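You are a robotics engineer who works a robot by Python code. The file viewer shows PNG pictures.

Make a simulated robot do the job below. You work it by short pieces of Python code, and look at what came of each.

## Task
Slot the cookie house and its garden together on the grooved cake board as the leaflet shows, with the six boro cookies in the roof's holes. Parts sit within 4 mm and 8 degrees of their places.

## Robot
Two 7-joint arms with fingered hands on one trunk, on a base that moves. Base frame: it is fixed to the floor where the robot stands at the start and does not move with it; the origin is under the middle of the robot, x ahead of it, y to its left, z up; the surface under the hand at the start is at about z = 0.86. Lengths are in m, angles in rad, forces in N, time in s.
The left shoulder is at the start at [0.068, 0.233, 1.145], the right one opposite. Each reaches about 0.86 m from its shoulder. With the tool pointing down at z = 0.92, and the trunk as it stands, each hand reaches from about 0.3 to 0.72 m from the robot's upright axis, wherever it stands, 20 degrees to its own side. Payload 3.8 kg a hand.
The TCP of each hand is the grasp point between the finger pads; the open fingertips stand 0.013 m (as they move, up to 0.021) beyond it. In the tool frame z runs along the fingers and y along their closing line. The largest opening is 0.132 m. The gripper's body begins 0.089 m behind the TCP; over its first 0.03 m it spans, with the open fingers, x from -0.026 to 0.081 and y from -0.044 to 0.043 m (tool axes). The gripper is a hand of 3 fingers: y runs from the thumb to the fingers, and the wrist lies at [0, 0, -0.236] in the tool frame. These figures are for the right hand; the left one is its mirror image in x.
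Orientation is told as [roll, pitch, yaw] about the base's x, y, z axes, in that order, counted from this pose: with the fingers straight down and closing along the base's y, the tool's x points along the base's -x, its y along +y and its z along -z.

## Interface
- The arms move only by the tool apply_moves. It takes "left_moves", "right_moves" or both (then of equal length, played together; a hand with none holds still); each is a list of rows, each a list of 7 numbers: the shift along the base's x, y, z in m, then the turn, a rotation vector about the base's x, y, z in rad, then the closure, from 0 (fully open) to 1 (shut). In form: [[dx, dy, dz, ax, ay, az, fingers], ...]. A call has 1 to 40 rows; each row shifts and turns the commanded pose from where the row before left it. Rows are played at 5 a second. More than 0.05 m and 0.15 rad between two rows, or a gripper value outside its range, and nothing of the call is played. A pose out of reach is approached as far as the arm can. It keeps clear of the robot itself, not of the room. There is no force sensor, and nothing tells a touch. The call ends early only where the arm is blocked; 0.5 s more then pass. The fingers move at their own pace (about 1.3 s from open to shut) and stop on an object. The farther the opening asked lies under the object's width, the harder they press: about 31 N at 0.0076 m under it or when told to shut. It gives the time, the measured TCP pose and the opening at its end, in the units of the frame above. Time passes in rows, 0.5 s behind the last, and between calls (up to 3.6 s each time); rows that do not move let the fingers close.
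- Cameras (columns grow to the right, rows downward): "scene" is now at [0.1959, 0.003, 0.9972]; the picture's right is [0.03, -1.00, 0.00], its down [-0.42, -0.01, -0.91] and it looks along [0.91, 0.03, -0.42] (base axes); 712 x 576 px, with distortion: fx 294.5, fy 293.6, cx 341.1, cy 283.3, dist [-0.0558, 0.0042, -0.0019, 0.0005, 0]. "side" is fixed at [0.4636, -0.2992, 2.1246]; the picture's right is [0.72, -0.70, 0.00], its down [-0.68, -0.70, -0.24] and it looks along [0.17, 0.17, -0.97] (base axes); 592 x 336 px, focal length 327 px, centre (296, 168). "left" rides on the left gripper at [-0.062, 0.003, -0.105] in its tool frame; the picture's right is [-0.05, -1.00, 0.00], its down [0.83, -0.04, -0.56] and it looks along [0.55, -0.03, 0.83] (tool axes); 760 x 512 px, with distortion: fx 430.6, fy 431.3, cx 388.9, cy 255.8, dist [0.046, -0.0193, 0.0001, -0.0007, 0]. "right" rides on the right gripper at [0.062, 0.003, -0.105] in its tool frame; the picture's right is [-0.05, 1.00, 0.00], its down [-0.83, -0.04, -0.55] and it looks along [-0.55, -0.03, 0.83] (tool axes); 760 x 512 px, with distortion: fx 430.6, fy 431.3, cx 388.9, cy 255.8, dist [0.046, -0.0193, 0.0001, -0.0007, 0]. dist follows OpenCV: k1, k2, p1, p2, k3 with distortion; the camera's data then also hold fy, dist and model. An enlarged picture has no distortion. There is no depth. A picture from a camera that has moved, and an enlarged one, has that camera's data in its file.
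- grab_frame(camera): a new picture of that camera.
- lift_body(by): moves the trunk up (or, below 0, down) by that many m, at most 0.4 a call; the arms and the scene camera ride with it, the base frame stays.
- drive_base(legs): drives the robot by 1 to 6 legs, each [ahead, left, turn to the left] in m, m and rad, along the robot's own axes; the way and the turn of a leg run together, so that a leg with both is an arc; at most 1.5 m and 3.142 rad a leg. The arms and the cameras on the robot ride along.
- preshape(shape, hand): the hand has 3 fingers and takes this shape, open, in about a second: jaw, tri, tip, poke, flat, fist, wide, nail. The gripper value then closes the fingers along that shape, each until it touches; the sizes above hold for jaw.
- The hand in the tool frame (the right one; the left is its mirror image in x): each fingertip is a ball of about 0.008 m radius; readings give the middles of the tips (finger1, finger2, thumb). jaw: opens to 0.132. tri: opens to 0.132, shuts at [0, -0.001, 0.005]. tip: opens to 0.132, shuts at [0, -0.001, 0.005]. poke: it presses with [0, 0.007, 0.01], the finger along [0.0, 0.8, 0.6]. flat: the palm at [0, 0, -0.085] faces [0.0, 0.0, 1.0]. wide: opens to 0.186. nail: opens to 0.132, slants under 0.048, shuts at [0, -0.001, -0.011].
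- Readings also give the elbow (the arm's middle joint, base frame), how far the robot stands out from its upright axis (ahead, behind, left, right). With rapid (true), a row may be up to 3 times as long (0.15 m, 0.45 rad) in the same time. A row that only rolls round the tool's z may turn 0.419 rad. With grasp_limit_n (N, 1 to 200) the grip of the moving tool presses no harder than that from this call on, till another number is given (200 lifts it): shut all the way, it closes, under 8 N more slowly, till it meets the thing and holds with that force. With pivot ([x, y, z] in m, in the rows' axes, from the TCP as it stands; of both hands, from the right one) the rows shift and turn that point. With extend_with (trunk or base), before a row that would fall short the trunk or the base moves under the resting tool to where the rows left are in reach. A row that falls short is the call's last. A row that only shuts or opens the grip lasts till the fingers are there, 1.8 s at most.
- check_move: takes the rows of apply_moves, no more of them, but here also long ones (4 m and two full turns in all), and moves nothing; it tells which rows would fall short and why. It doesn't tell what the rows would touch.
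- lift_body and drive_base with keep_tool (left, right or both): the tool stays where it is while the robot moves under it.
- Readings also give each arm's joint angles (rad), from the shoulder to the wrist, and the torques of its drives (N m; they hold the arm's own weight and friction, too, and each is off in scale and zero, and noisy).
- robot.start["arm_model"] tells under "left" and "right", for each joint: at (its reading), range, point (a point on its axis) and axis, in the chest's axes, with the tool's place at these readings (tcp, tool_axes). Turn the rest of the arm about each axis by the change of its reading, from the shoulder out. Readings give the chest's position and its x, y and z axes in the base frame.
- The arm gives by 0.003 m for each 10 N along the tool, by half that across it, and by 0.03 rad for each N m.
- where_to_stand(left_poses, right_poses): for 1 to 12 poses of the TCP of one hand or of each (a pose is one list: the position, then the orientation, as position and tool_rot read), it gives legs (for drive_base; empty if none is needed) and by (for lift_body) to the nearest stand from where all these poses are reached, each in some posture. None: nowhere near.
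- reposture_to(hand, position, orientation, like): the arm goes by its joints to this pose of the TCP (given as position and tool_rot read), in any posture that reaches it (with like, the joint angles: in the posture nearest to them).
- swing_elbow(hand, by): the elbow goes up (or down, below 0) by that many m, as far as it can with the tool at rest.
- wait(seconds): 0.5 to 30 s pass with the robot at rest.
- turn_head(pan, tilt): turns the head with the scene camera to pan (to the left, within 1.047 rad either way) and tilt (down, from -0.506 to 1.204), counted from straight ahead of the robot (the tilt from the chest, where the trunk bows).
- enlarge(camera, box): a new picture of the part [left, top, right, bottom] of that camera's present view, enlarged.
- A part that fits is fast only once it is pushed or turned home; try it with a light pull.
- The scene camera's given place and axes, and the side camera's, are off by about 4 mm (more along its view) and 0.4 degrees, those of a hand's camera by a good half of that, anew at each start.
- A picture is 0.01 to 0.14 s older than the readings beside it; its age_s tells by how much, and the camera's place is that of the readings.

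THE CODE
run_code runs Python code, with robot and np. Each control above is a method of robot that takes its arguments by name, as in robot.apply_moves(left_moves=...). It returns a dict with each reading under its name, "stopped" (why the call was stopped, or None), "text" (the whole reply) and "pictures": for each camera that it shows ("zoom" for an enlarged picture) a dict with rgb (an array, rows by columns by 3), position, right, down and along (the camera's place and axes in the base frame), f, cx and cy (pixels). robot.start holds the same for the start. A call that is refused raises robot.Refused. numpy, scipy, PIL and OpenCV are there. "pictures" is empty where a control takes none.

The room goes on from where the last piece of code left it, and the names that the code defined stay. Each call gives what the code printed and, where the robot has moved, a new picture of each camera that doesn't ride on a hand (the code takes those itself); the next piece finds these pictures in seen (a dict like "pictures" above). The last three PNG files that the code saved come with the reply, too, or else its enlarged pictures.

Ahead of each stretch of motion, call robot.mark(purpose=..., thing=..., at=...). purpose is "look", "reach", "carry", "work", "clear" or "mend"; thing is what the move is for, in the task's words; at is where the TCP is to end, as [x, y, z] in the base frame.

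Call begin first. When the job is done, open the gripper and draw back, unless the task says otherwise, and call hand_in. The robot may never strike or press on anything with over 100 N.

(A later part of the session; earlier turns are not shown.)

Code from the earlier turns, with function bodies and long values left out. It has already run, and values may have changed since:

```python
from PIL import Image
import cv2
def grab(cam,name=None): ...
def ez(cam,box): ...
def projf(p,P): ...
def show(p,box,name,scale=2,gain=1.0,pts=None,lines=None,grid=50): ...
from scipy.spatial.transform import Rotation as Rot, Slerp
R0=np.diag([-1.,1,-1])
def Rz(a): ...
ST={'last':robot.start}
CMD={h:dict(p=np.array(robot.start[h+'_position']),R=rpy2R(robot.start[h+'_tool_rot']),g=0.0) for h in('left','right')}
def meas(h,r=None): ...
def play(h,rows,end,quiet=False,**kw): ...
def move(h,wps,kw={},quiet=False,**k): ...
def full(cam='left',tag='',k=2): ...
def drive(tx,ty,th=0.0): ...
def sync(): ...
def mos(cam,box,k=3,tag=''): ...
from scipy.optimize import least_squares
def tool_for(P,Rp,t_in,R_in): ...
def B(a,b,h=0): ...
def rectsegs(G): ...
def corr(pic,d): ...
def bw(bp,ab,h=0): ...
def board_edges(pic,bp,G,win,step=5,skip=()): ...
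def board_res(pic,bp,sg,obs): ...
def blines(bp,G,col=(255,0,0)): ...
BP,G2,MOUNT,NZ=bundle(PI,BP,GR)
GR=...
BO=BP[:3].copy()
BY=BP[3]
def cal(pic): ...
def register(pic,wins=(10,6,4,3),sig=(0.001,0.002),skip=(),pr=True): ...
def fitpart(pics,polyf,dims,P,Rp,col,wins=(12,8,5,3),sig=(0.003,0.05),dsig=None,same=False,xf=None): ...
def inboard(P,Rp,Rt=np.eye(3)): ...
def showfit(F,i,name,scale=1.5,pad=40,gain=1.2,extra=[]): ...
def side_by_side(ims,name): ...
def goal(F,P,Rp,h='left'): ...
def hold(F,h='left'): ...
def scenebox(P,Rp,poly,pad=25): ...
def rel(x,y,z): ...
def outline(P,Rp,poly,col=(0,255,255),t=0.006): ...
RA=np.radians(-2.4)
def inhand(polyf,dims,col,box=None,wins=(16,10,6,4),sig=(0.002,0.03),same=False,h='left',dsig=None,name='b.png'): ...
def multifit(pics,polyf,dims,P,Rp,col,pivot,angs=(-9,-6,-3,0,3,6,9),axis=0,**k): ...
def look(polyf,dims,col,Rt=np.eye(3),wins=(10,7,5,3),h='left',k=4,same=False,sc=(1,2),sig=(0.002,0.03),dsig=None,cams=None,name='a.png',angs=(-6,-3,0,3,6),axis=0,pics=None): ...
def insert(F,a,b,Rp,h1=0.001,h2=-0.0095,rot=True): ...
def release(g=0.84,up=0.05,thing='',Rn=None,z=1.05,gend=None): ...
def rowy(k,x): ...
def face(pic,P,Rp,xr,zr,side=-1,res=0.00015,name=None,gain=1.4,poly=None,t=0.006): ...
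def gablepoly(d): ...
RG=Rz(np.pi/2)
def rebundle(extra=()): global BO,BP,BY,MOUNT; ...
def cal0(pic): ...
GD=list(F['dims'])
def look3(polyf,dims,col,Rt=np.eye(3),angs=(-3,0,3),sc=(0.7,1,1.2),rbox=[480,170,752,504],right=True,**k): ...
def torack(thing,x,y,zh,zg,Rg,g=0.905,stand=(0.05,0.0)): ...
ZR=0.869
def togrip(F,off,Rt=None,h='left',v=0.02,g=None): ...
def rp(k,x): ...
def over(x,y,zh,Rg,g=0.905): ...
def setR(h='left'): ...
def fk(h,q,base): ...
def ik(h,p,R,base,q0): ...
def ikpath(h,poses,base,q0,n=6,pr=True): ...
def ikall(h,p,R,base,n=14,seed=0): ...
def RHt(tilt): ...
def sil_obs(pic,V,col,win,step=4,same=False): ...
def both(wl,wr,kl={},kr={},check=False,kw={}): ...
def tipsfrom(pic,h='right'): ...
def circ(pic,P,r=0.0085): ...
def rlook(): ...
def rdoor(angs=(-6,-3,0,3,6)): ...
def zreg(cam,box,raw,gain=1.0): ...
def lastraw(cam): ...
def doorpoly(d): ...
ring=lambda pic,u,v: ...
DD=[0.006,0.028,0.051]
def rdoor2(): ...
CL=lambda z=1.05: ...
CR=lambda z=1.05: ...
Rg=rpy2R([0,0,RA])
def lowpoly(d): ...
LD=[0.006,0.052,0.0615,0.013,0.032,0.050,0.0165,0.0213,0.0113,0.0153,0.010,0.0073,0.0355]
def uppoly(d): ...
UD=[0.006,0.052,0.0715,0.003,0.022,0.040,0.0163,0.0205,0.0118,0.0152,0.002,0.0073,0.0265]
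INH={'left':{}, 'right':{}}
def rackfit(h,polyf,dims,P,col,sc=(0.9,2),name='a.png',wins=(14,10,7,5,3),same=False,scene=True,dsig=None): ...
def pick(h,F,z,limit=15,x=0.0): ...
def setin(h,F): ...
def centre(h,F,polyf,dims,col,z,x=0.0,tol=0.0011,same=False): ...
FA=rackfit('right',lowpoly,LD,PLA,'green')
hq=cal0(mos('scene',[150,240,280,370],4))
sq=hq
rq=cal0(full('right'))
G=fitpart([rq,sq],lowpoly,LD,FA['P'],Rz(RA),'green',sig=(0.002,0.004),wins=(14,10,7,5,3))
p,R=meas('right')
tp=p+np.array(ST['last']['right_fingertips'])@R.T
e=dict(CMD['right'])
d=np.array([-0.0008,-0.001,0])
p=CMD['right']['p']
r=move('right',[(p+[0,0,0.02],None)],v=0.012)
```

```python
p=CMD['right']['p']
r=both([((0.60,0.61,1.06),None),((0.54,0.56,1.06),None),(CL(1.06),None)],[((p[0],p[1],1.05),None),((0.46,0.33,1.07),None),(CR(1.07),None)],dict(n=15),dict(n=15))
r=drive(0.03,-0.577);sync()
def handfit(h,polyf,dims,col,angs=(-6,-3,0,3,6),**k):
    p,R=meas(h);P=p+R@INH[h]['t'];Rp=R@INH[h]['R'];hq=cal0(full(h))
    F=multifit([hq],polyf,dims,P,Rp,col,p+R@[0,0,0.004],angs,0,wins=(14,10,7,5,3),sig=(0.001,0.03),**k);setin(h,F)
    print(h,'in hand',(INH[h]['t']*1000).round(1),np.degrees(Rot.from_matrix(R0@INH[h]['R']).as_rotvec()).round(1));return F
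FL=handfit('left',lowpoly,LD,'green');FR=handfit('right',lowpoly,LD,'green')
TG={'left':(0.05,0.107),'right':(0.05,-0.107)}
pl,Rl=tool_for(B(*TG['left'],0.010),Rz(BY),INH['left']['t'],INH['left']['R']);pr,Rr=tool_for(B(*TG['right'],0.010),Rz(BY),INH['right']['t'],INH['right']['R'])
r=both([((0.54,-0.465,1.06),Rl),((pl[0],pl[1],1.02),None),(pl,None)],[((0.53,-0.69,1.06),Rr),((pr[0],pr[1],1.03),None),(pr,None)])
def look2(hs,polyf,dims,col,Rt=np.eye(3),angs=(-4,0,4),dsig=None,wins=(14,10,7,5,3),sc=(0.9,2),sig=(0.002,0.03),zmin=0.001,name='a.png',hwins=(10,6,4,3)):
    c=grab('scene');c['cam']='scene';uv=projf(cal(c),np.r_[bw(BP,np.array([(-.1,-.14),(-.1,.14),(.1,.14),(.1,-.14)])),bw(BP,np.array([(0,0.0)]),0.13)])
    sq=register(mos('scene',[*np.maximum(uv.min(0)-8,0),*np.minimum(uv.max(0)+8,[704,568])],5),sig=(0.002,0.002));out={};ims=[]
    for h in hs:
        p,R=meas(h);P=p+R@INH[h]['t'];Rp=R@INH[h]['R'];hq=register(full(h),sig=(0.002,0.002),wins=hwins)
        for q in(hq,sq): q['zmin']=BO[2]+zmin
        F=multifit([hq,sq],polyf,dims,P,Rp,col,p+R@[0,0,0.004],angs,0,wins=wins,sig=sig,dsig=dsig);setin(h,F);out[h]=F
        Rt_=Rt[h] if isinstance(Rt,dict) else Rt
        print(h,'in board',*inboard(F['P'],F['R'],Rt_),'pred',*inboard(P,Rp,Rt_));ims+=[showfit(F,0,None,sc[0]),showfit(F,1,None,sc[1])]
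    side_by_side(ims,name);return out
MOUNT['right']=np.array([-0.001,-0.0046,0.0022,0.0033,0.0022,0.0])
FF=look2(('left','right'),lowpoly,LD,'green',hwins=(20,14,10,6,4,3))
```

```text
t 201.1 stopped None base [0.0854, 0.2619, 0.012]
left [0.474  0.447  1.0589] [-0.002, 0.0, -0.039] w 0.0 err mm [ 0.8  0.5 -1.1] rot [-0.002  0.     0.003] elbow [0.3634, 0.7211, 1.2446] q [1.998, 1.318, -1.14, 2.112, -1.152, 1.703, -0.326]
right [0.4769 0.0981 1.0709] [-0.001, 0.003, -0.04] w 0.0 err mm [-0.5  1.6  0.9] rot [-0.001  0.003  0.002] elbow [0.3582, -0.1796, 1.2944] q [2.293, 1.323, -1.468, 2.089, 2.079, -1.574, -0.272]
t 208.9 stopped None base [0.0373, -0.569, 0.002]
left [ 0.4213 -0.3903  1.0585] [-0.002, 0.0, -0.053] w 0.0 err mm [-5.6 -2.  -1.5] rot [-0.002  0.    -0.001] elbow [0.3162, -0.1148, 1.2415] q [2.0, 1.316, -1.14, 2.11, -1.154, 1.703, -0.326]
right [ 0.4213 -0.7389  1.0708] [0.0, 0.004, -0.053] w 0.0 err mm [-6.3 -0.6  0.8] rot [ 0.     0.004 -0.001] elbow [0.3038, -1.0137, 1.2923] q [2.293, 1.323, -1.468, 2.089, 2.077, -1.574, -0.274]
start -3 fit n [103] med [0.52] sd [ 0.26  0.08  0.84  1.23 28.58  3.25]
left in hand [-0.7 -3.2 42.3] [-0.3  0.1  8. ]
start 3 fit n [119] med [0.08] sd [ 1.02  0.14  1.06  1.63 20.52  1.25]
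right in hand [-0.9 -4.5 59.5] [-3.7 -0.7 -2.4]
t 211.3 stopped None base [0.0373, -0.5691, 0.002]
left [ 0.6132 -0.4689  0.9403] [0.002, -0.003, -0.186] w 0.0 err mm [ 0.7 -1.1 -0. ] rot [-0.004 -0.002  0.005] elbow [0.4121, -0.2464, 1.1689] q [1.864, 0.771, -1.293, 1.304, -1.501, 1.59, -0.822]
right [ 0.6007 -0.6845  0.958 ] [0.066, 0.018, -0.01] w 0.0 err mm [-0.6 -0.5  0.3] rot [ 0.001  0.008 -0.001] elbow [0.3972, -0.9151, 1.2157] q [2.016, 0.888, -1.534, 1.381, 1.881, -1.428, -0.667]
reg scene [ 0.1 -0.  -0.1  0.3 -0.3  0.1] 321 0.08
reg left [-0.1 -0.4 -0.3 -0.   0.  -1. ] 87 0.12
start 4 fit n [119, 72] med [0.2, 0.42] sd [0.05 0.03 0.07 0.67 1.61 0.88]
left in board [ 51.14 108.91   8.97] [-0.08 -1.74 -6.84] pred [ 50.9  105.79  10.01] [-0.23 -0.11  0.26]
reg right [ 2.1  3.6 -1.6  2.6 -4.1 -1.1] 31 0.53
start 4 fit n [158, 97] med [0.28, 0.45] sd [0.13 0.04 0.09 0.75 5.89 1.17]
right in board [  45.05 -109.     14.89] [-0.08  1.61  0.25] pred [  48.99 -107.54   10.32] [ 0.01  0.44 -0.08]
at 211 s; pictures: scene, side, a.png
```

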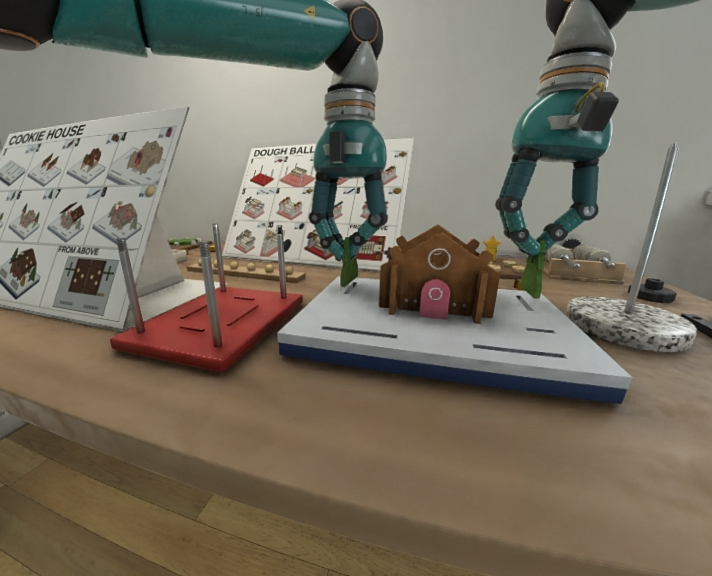

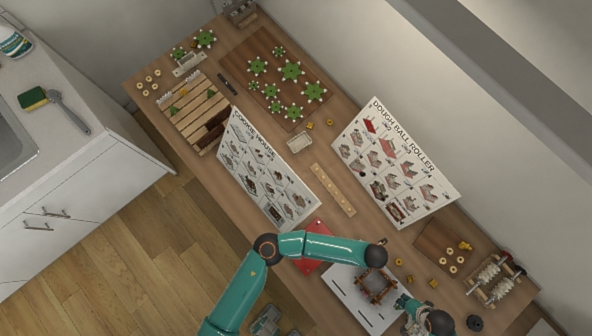

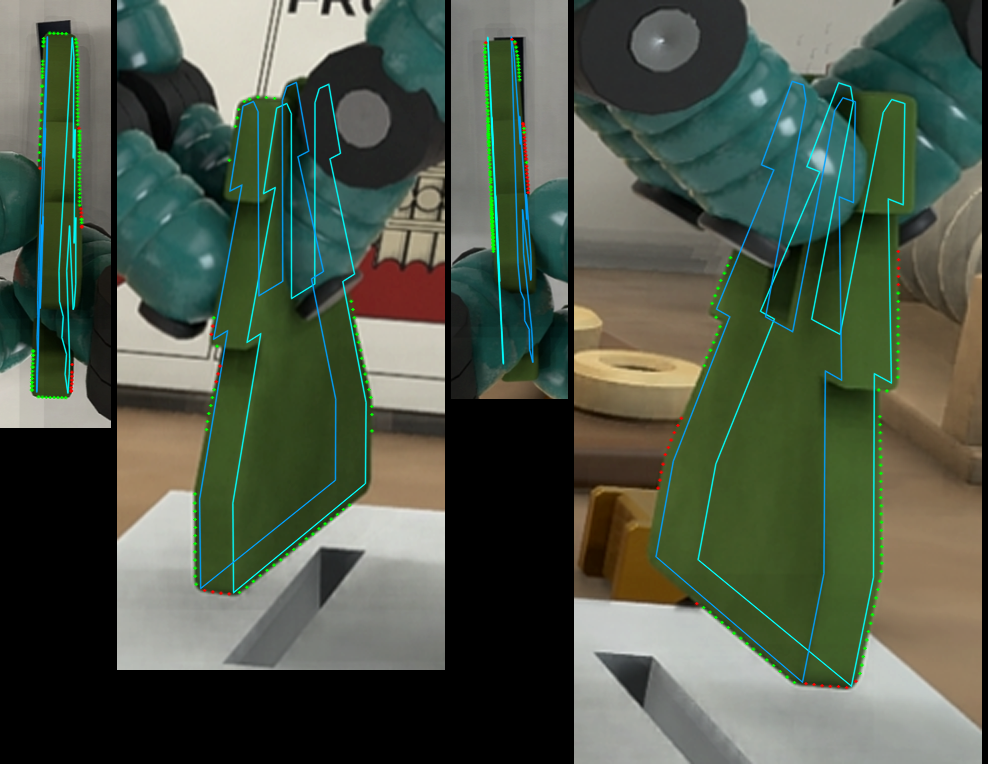

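```python
raw=lastraw('right');rq=corr(raw,raw['d'])
im=show(rq,[0,0,1488,800],None,scale=0.8,lines=blines(BP,GR),grid=0,gain=1.3)
for o in raw['obs']: cv2.circle(im,(int(o[1]*.8),int(o[2]*.8)),2,(0,255,0),-1)
Image.fromarray(im).save('a.png');print(raw['rgb'][100,600],raw['rgb'][100,900])
F=FF['left'];F1=fitpart(F['pics'],lowpoly,LD,F['P'],F['R'],'green',wins=(6,4,3,3),dsig=[1e-6,1e-6]+[0.001]*9+[1e-6,1e-6]);print(F1['dims']*1000,inboard(F1['P'],F1['R']))
```

```text
[103 106 102] [112 111 107]
fit n [121, 71] med [0.11, 0.16] sd [0.06 0.03 0.06 0.89 3.69 0.91]
[ 6.     52.     61.0772 13.3891 31.245  53.7132 16.2067 20.8979 11.751  14.2484 11.2635  7.3    35.5   ] (array([ 51.02, 108.9 ,   8.98]), array([-0.08, -0.63, -6.77]))
at 211 s; pictures: a.png
```

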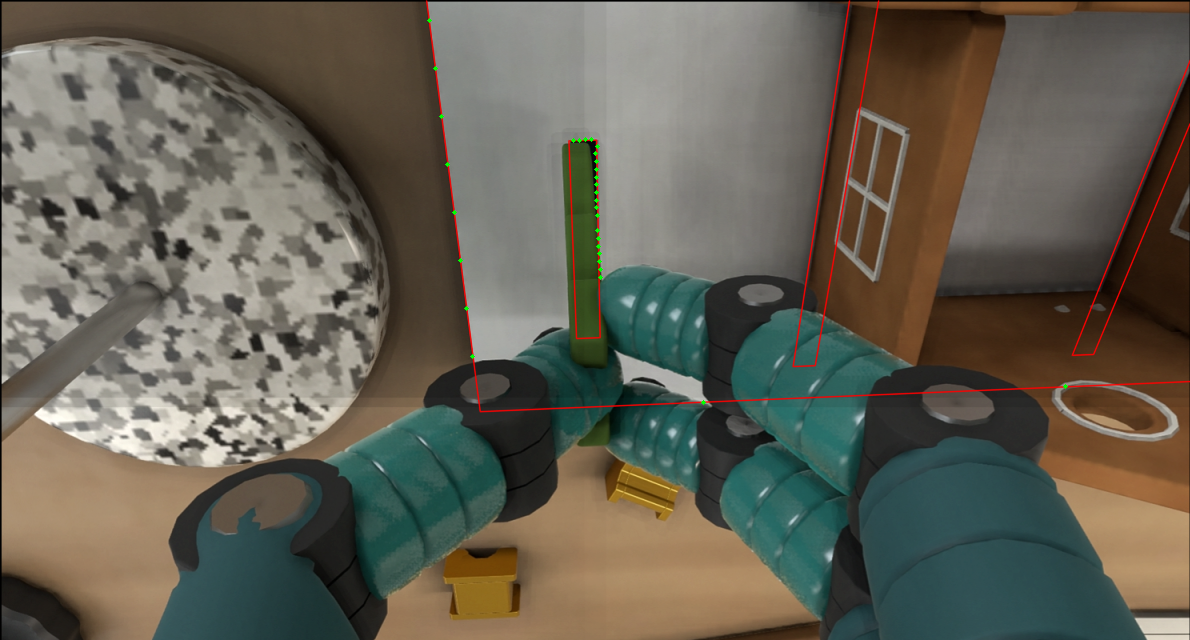

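```python
LD=[0.006,0.052,0.0611,0.0134,0.0313,0.0493,0.0162,0.0209,0.0117,0.0155,0.0108,0.0073,0.0355]
for h in FF:
    F=FF[h];FF[h]=multifit(F['pics'],lowpoly,LD,F['P'],F['R'],'green',F['P']+[0,0,0.05],(-2,0,2),1,wins=(14,10,7,5,3),sig=(0.003,0.03));setin(h,FF[h]);print(inboard(FF[h]['P'],FF[h]['R']))
def goal2(FF,hh,Rp,rot=True):
    return {h:goal(FF[h],B(*TG[h],hh),(Rp[h] if isinstance(Rp,dict) else Rp) if rot else FF[h]['R'],h) for h in FF}
g2=goal2(FF,0.003,Rz(BY))
r=both([g2['left']],[g2['right']],dict(v=0.005,w=0.04),dict(v=0.005,w=0.04))
MOUNT['right']=lastraw('right')['d']*0.5+MOUNT['right']*0.5
FF=look2(('left','right'),lowpoly,LD,'green',angs=(-2,0,2),hwins=(14,10,6,4,3),sc=(1.3,1.5))
```

```text
start 2 fit n [117, 69] med [0.21, 0.19] sd [0.05 0.02 0.04 0.65 1.28 0.81]
(array([ 51.08, 108.91,   9.06]), array([-0.04, -1.11, -6.84]))
start -2 fit n [160, 96] med [0.29, 0.26] sd [0.11 0.03 0.08 0.71 3.84 1.08]
(array([  45.52, -109.05,   15.85]), array([-0.14,  0.33,  0.18]))
t 212.8 stopped None base [0.0373, -0.5691, 0.002]
left [ 0.6105 -0.4704  0.9349] [0.005, 0.016, -0.073] w 0.0 err mm [-1.5 -0.5  0.6] rot [-0.    -0.003 -0.002] elbow [0.4146, -0.2499, 1.1675] q [1.878, 0.763, -1.321, 1.283, -1.475, 1.585, -0.719]
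right [ 0.6052 -0.6831  0.9457] [0.068, 0.006, -0.008] w 0.0 err mm [-0.3 -0.8  0.8] rot [0.    0.002 0.004] elbow [0.401, -0.9138, 1.2146] q [2.021, 0.878, -1.571, 1.374, 1.885, -1.388, -0.675]
reg scene [-0.1  0.  -0.2  0.6 -0.1  0. ] 283 0.08
reg left [ 1.   1.  -1.1  2.   1.  -1.5] 105 0.1
start -2 fit n [159, 59] med [0.15, 0.33] sd [0.05 0.02 0.06 0.55 1.4  0.7 ]
left in board [ 50.43 107.7    3.55] [-0.21 -0.6  -0.13] pred [ 47.64 107.48   3.66] [ 0.21 -0.03 -0.37]
reg right [0.6 1.3 0.9 0.1 0.  0. ] 20 0.19
start 0 fit n [176, 96] med [0.41, 0.43] sd [0.05 0.04 0.08 0.75 2.05 1.14]
right in board [  51.6  -107.03    2.79] [0.18 0.82 0.62] pred [  50.59 -107.29    3.5 ] [ 0.   -0.36  0.3 ]
at 213 s; pictures: scene, side, a.png
```

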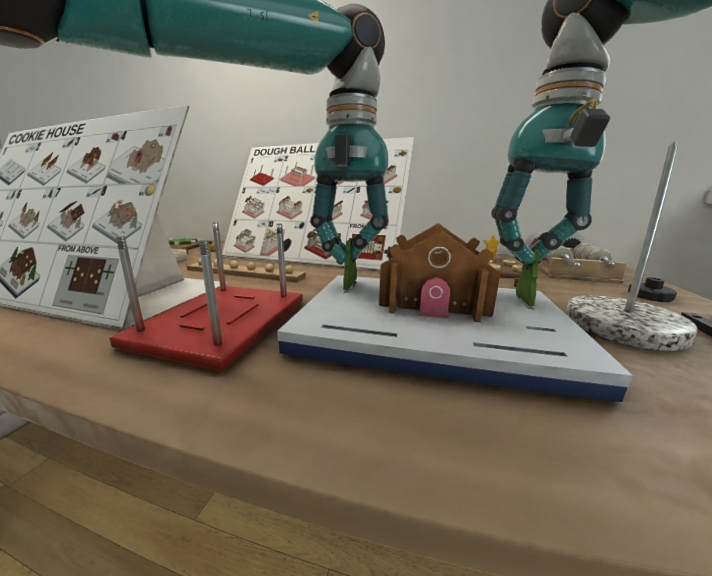

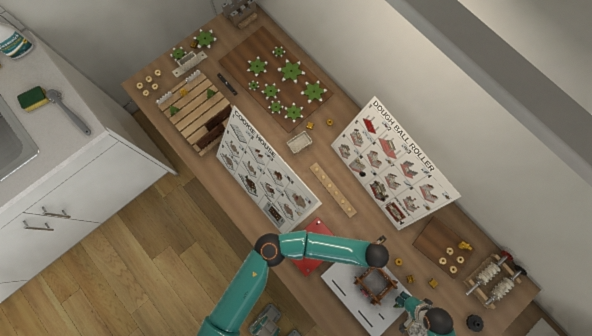

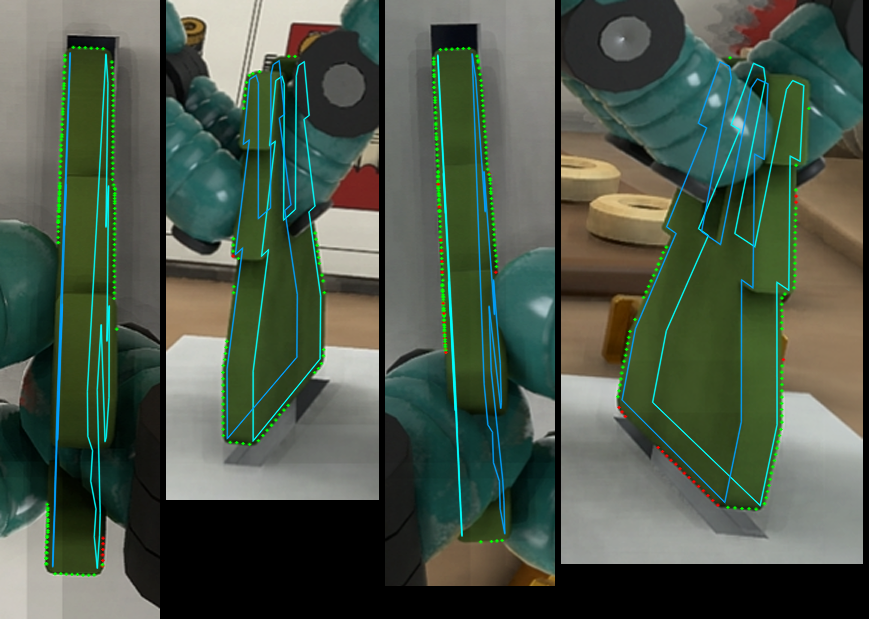

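```python
def insert2(FF,Rp,h1=0.002,h2=-0.0094,rot=True):
    g=goal2(FF,h1,Rp,rot);k=dict(v=0.0035,w=0.01,blend=0.0005)
    W={h:[g[h],(g[h][0]+[0,0,h2-h1],None)] for h in g}
    return both(W.get('left'),W.get('right'),k,k)
r=insert2(FF,Rz(BY),rot=False)
FF=look2(('left','right'),lowpoly,LD,'green',angs=(0,),hwins=(10,6,4,3),sc=(1,1.5))
```

```text
t 214.4 stopped None base [0.0373, -0.5691, 0.002]
left [ 0.6113 -0.4692  0.921 ] [0.005, 0.014, -0.073] w 0.0 err mm [-0.2  1.3 -0.3] rot [-0.    -0.005 -0.002] elbow [0.411, -0.2507, 1.1599] q [1.859, 0.757, -1.328, 1.286, -1.489, 1.564, -0.716]
right [ 0.6032 -0.6829  0.9337] [0.068, 0.006, -0.008] w 0.0 err mm [-0.7 -0.7  1. ] rot [0.    0.002 0.004] elbow [0.4003, -0.9135, 1.208] q [2.004, 0.876, -1.574, 1.386, 1.869, -1.368, -0.665]
reg scene [-0.1  0.   0.   0.2  0.   0. ] 272 0.08
reg left [-0.5 -0.1  0.3 -1.  -0.4  0.2] 108 0.09
start 0 fit n [59, 33] med [0.1, 0.29] sd [0.46 0.07 0.09 1.44 8.01 1.29]
left in board [ 49.67 106.67  -9.03] [-0.02 -0.33 -0.09] pred [ 51.26 108.94 -10.34] [-0.21 -0.72 -0.13]
reg right [-1.2 -0.8  9.8  0.3 -0.3 -0.8] 18 0.1
start 0 fit n [33, 48] med [0.51, 0.29] sd [0.21 0.14 0.1  4.07 8.26 2.82]
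right in board [  55.57 -108.52   -9.83] [0.28 0.49 0.89] pred [  49.6  -106.94   -9.21] [0.18 0.82 0.62]
at 214 s; pictures: scene, side, a.png
```

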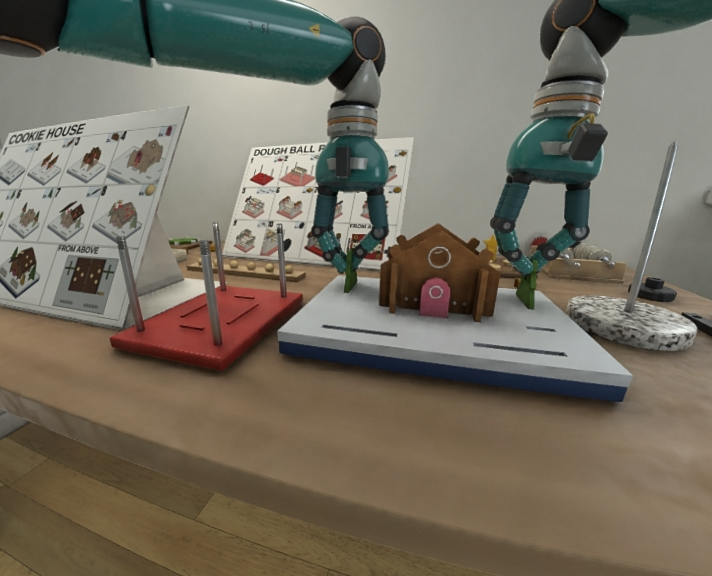

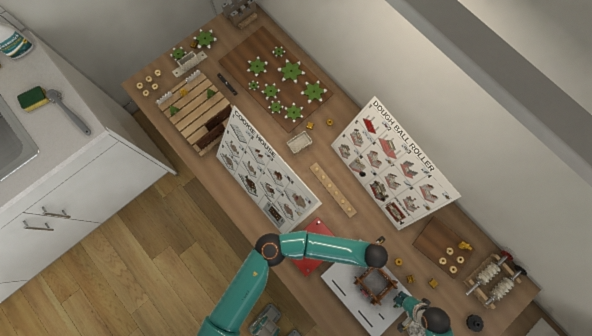

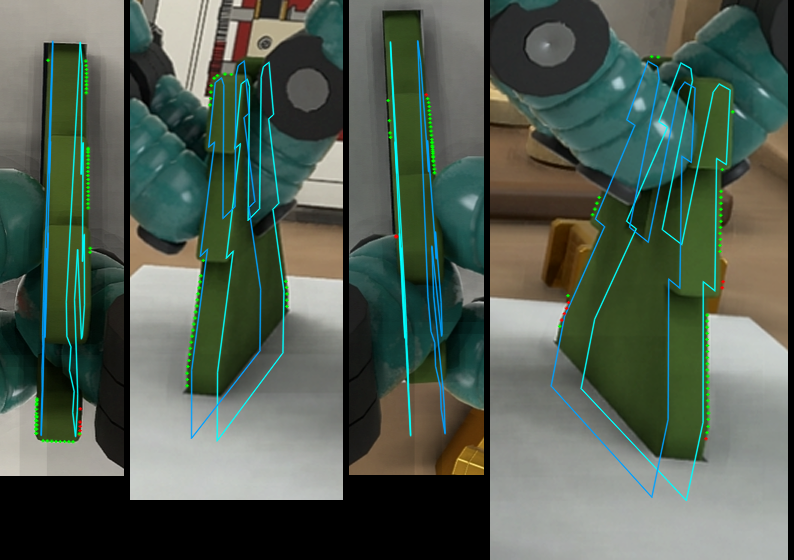

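```python
robot.mark(purpose='clear',thing='lower tree halves',at=CL().tolist())
def grip2(gl,gr,limit=None):
    a=[[0]*6+[float(g)] for g in gl];b=[[0]*6+[float(g)] for g in gr]
    r=robot.apply_moves(left_moves=a,right_moves=b,**({'grasp_limit_n':limit} if limit else {}));ST['last']=r;CMD['left']['g']=gl[-1];CMD['right']['g']=gr[-1]
    print(r['time_s'],r['stopped'],r['left_width'],r['left_fingertips'],r['right_width'],r['right_fingertips']);return r
r=grip2([1,1,1],[0.987]*3,2)
side_by_side([show(ez(h,[280,80,500,300]),[130,0,630,512],None,scale=0.8,gain=1.3,grid=0) for h in('left','right')],'a.png')
```

```text
215.1 None 0.0 [[-0.0119, 0.0082, 0.0049], [0.0118, 0.0086, 0.0055], [0.0007, -0.004, 0.0031]] 0.0 [[0.012, 0.0071, 0.0053], [-0.0118, 0.0062, 0.0045], [0.0005, -0.0079, 0.003]]
at 215 s; pictures: scene, side, a.png
```

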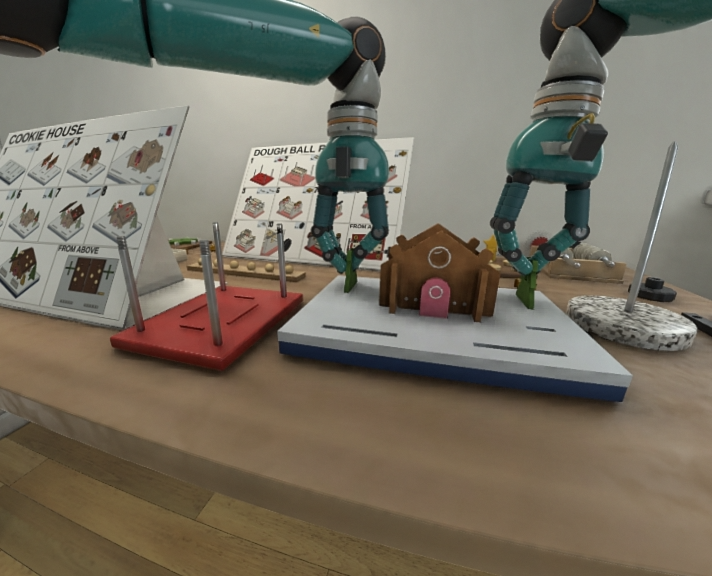

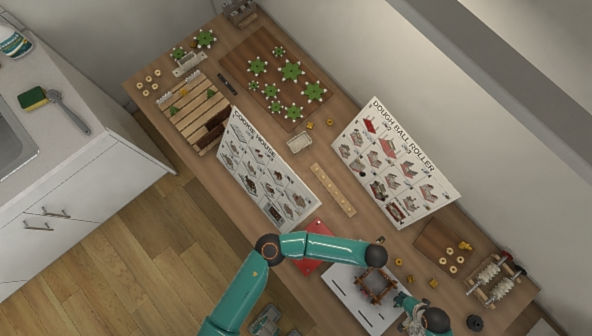

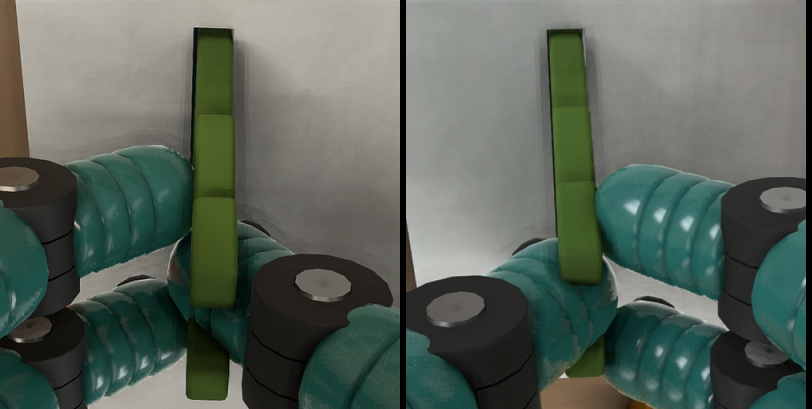

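```python
r=grip2([0.97,0.94,0.91,0.88],[0.96,0.935,0.91,0.885])
side_by_side([show(ez(h,[280,80,500,300]),[130,0,630,512],None,scale=0.8,gain=1.3,grid=0) for h in('left','right')],'a.png')
```

```text
217.0 None 0.0181 [[-0.0125, 0.016, 0.0053], [0.0122, 0.016, 0.0049], [-0.0001, -0.016, 0.003]] 0.017 [[0.0116, 0.0156, 0.005], [-0.0111, 0.0148, 0.005], [-0.0002, -0.0171, 0.0035]]
at 217 s; pictures: scene, side, a.png
```

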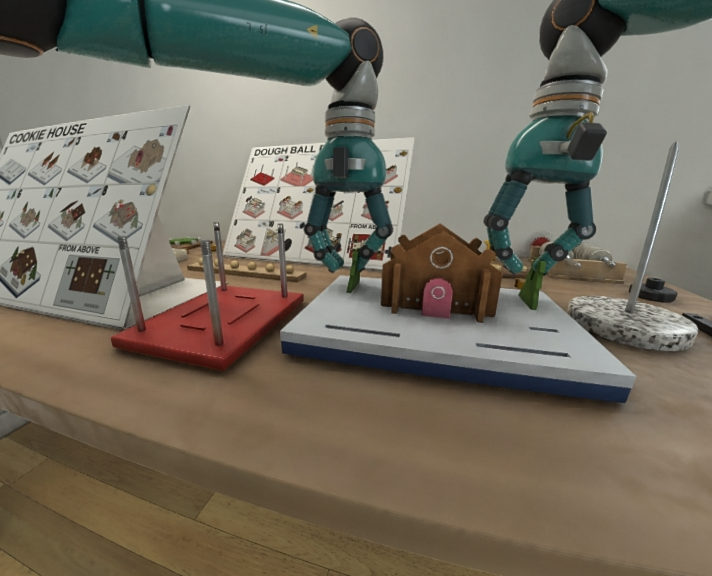

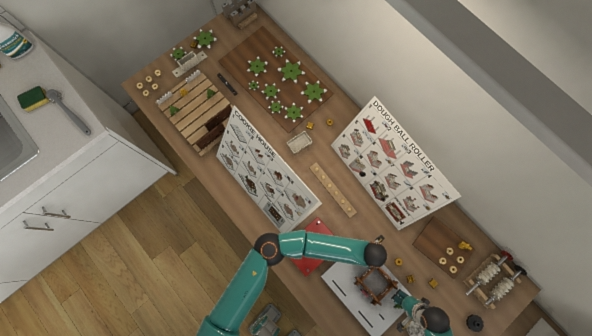

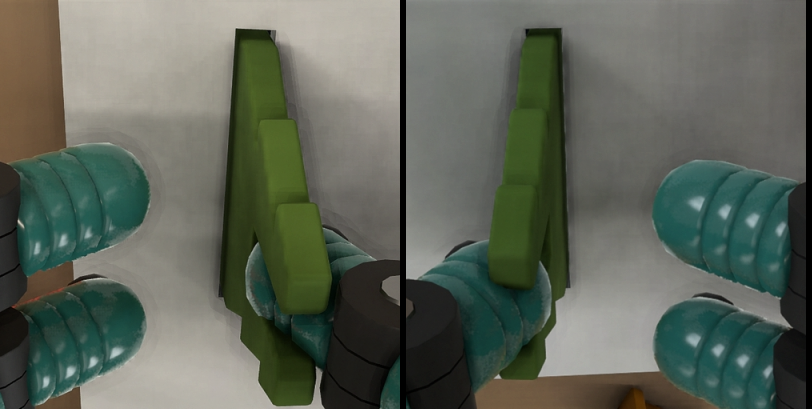

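```python
def reboard(pics,pr=True):
    """new board pose from calibrated pictures"""
    global BP,BO,BY
    sg=rectsegs(GR);bp=BP.copy()
    for w in(24,16,10,6,4):
        O=[board_edges(q,bp,GR,w) for q in pics]
        x=least_squares(lambda x:np.concatenate([board_res(q,np.r_[x[:2],BP[2],x[2]],sg,o)/max(0.5,w/6) for q,o in zip(pics,O)]),bp[[0,1,3]],loss='soft_l1',x_scale=[0.001,0.001,0.005]).x;bp[[0,1,3]]=x
    if pr: print('board moved',((bp-BP)[:2]*1000).round(1),np.degrees(bp[3]-BP[3]).round(2),[len(o) for o in O],[np.median(abs(board_res(q,bp,sg,o))).round(2) for q,o in zip(pics,O)])
    BP=bp;BO=BP[:3].copy();BY=BP[3]
sraw=mos('scene',[270,215,645,410],4);reboard([cal(sraw)]);sq=register(sraw);sq['zmin']=BO[2]+0.001
def treefit(sq,b,a0=(0,5,10)):
    P=B(0.05,b,-0.009);F=multifit([sq],lowpoly,LD,P,Rz(BY),'green',B(0.05,b,-0.004),a0,0,wins=(10,7,5,3),sig=(0.0005,0.04));print(inboard(F['P'],F['R']));return F
Fa=treefit(sq,0.107);Fb=treefit(sq,-0.107)
side_by_side([showfit(Fa,0,None,2.2,pad=70),showfit(Fb,0,None,1.8,pad=70)],'a.png')
```

```text
board moved [ 0.1 -1.7] -0.23 [272] [np.float64(0.08)]
reg scene [-0.1 -0.   0.1 -0.2  0.3 -0.1] 265 0.06
start 5 fit n [33] med [0.19] sd [ 0.51  0.15  0.52  6.18 35.03  5.07]
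(array([ 49.91, 107.73,  -9.11]), array([ 6.2 , -0.38,  0.72]))
start 0 fit n [53] med [0.25] sd [0.53 0.24 0.21 4.15 8.66 2.37]
(array([  50.08, -106.47,   -8.48]), array([ 5.83,  0.74, -0.22]))
at 217 s; pictures: a.png
```

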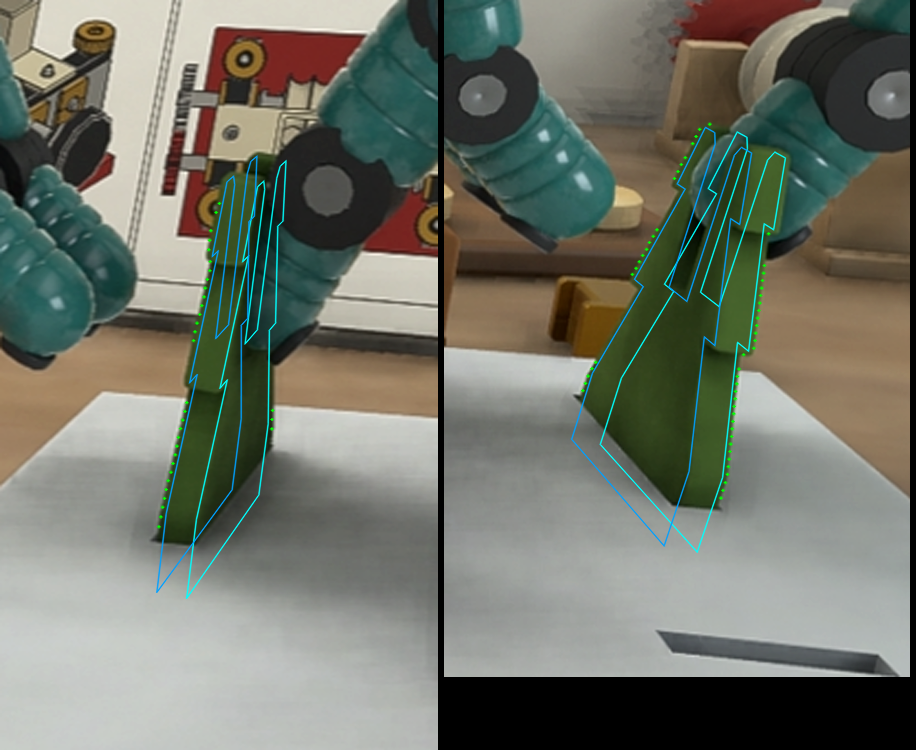

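```python
robot.mark(purpose='mend',thing='lower tree halves',at=CMD['left']['p'].tolist())
def twist(angs,hs=('left','right'),dy=0.0,dz=0.0):
    W={}
    for h in hs:
        c=CMD[h];piv=c['p']+c['R']@np.array([0,-0.016,0.0035]);n=len(angs)
        W[h]=[(piv+Rz(a)@(c['p']-piv)+np.array([0,dy,dz])*(i+1)/n,Rz(a)@c['R']) for i,a in enumerate(angs)]
    k=dict(w=0.1,blend=0.0)
    return both(W.get('left'),W.get('right'),k,k)
before=[ez(h,[280,80,500,300]) for h in('left','right')]
r=twist([0.18,-0.18,0.0])
print(r['left_fingertips'],r['right_fingertips'])
after=[ez(h,[280,80,500,300]) for h in('left','right')]
side_by_side([show(q,[230,0,570,512],None,scale=1,gain=1.3,grid=0) for q in(before[0],after[0],before[1],after[1])],'a.png')
```

```text
t 220.1 stopped None base [0.0373, -0.5691, 0.002]
left [ 0.6125 -0.4664  0.9225] [0.009, 0.02, -0.067] w 0.0172 err mm [1.  4.1 1.2] rot [0.004 0.001 0.004] elbow [0.4129, -0.2479, 1.1649] q [1.85, 0.756, -1.325, 1.276, -1.491, 1.573, -0.719]
right [ 0.6035 -0.6819  0.9319] [0.066, 0.009, -0.013] w 0.0157 err mm [-0.4  0.3 -0.8] rot [-0.002  0.005 -0.001] elbow [0.4002, -0.9129, 1.2057] q [1.988, 0.871, -1.564, 1.382, 1.864, -1.372, -0.661]
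[[-0.0125, 0.016, 0.0053], [0.0122, 0.016, 0.0049], [-0.0001, -0.0176, 0.0036]] [[0.0126, 0.0161, 0.0054], [-0.0111, 0.0148, 0.005], [0.0004, -0.0168, 0.004]]
at 220 s; pictures: scene, side, a.png
```

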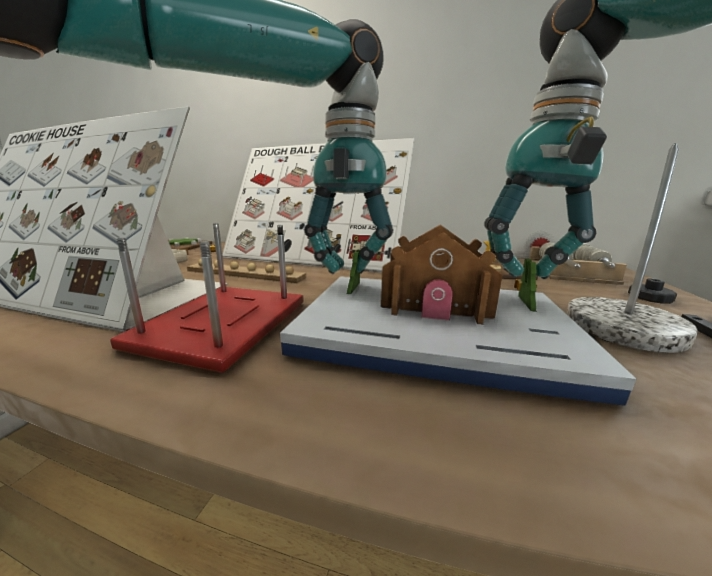

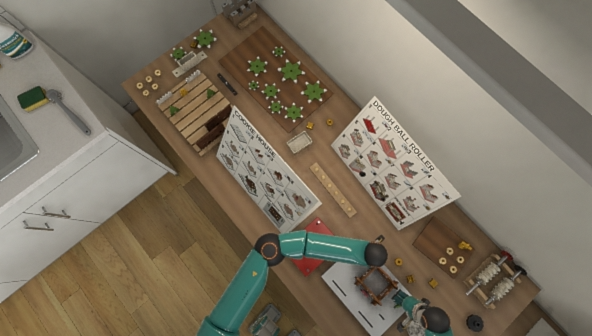

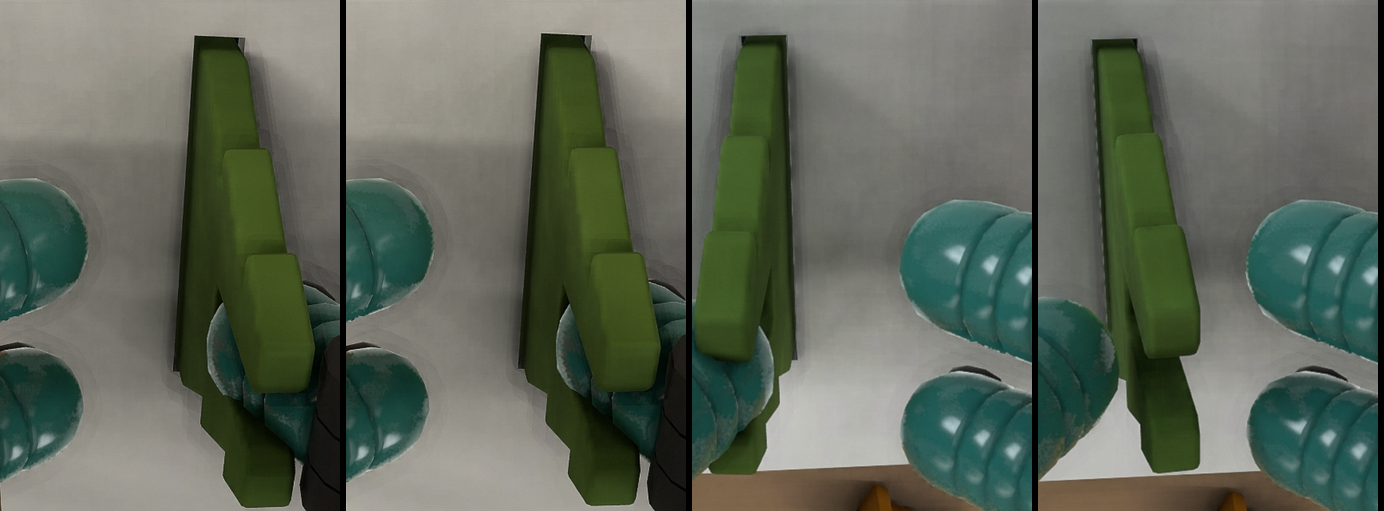

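```python
c=CMD['left'];piv=c['p']+c['R']@np.array([0,-0.016,0.0035]);angs=[0.2,-0.2,0.0]
wl=[(piv+Rz(a)@(c['p']-piv)+np.array([0,-0.003,0.005])*(i+1)/3,Rz(a)@c['R']) for i,a in enumerate(angs)]
p=CMD['right']['p'];wr=[(p+[0,0,0.05],None),((0.53,-0.70,1.05),Rg),(CR(1.06),None)]
r=both(wl,wr,dict(w=0.1,blend=0),dict(v=0.03))
print(r['left_fingertips'])
z=ez('left',[280,80,500,300])
side_by_side([show(q,[200,0,600,512],None,scale=1,gain=1.3,grid=0) for q in(after[0],z)]+[show(ez('scene',[295,215,414,311]),[100,0,612,577],None,scale=1,gain=1.3,grid=0)],'a.png')
```

```text
t 223.3 stopped None base [0.0373, -0.5691, 0.002]
left [ 0.6112 -0.4728  0.928 ] [0.0, 0.02, -0.072] w 0.0156 err mm [-0.3  0.7  1.7] rot [-0.005  0.001 -0.001] elbow [0.4115, -0.2532, 1.1607] q [1.868, 0.752, -1.311, 1.278, -1.485, 1.583, -0.712]
right [ 0.4265 -0.7375  1.0612] [0.001, 0.006, -0.037] w 0.0157 err mm [-1.1  0.8  1.2] rot [0.001 0.006 0.005] elbow [0.304, -1.0134, 1.2872] q [2.286, 1.316, -1.485, 2.082, 2.059, -1.555, -0.295]
[[-0.0125, 0.016, 0.0053], [0.0122, 0.016, 0.0049], [0.0009, -0.0168, 0.0028]]
at 223 s; pictures: scene, side, a.png
```

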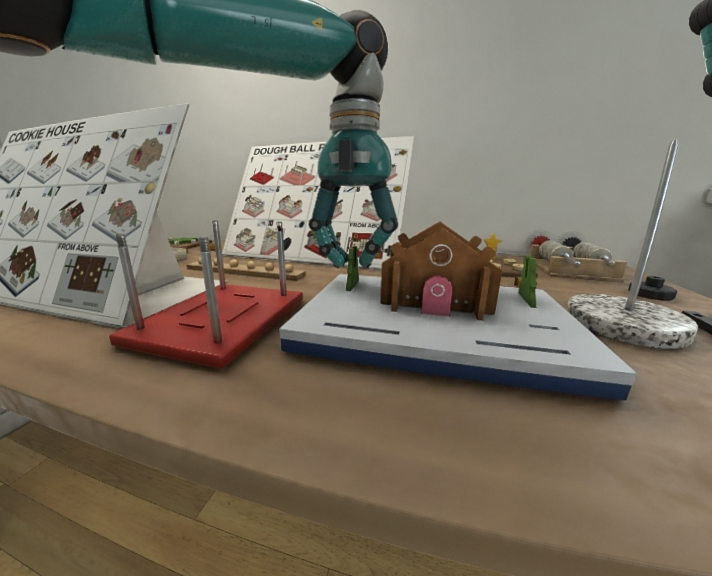

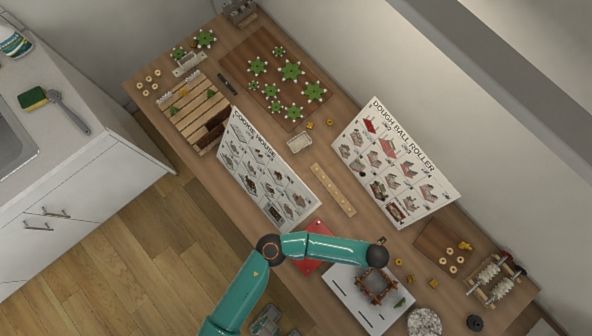

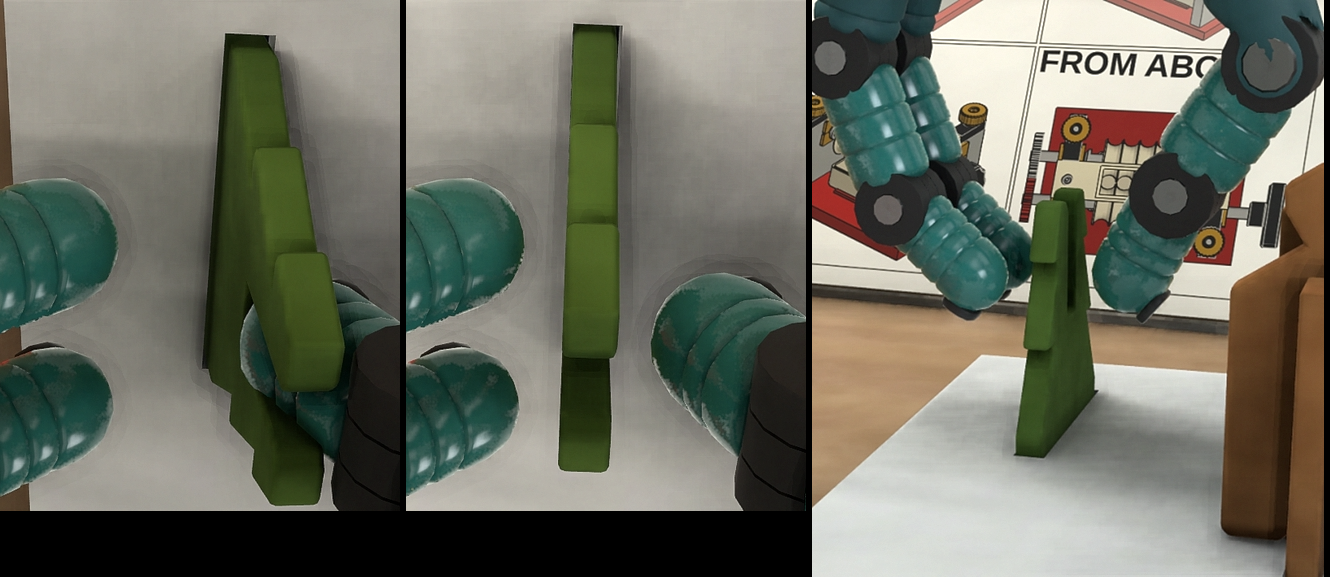

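```python
robot.mark(purpose='clear',thing='lower tree halves',at=CL(1.06).tolist())
p=CMD['left']['p'];r=move('left',[(p+[0,0,0.06],None),((0.56,-0.46,1.05),Rg),(CL(1.06),None)])
sraw=mos('scene',[270,215,645,410],4);reboard([cal(sraw)]);sq=register(sraw);sq['zmin']=BO[2]+0.001
Fa=treefit(sq,0.107,(0,));Fb=treefit(sq,-0.107,(0,))
L=outline(B(0.05,0.107,-0.01),Rz(BY),lowpoly(LD))+outline(B(0.05,-0.107,-0.01),Rz(BY),lowpoly(LD))+outline(B(-0.023,0,-0.01),Rz(BY)@RG,doorpoly(DD))[1:]+outline(B(-0.0095,0,0),Rz(BY)@RG,gablepoly(GD))[1:]
show(sq,[200,0,1250,520],'a.png',scale=1.3,lines=L,gain=1.2,grid=0)
PUB=rp(5,0.6472);PUA=rp(6,0.4918)
robot.mark(purpose='reach',thing='upper tree halves',at=(PUB+[0,0,0.052]).tolist())
r=drive(0.09,0.26);sync()
r=move('left',[((0.60,0.40,1.05),Rg),(PUB+[0,0.0015,0.135],None),(PUB+[0,0.0015,0.098],None)],g=0.87,gspan=(0,0.5))
F=rackfit('left',uppoly,UD,PUB,'green',name='b.png')
```

```text
t 225.8 stopped None base [0.0373, -0.5691, 0.002]
left [ 0.4249 -0.3895  1.0608] [-0.002, -0.005, -0.04] w 0.0156 err mm [-2.  -1.2  0.8] rot [-0.002 -0.005  0.002] elbow [0.3195, -0.1159, 1.2396] q [1.977, 1.309, -1.117, 2.098, -1.166, 1.716, -0.321]
board moved [-0.  -0.7] -0.12 [279] [np.float64(0.08)]
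reg scene [ 0.  -0.   0.1 -0.2  0.  -0. ] 273 0.06
start 0 fit n [65] med [0.2] sd [ 0.53  0.13  0.16  3.42 13.09  2.13]
(array([ 49.86, 107.38,  -9.21]), array([ 0.17, -0.25,  0.74]))
start 0 fit n [71] med [0.18] sd [0.48 0.2  0.12 2.86 5.66 2.14]
(array([  49.91, -107.11,   -8.93]), array([-5.09, -0.32,  0.14]))
t 233.5 stopped None base [0.0897, 0.2552, -0.003]
left [0.4811 0.4386 1.06  ] [-0.003, -0.004, -0.045] w 0.0156 err mm [ 0.9  4.6 -0. ] rot [-0.003 -0.004  0.002] elbow [0.3747, 0.7144, 1.2397] q [1.977, 1.309, -1.117, 2.094, -1.166, 1.717, -0.323]
right [0.4805 0.0879 1.0598] [0.001, 0.004, -0.044] w 0.0157 err mm [ 1.3  3.9 -0.2] rot [0.001 0.004 0.003] elbow [0.3583, -0.183, 1.2878] q [2.274, 1.312, -1.492, 2.082, 2.053, -1.546, -0.298]
t 235.5 stopped None base [0.0897, 0.2553, -0.003]
left [0.6475 0.3869 0.968 ] [-0.003, -0.004, -0.045] w 0.0161 err mm [0.3 1.  1. ] rot [-0.003 -0.004 -0.003] elbow [0.4547, 0.6115, 1.1816] q [1.868, 0.887, -1.264, 1.435, -1.464, 1.625, -0.649]
fit n [64, 62] med [0.26, 0.2] sd [0.24 0.07 0.28 1.3  4.43 2.17]
left part [0.641  0.3834 0.869 ] [-0.   0.1 -2.5] TCP in part [ 6.2  3.8 99. ]
at 235 s; pictures: scene, side, a.png, b.png
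```

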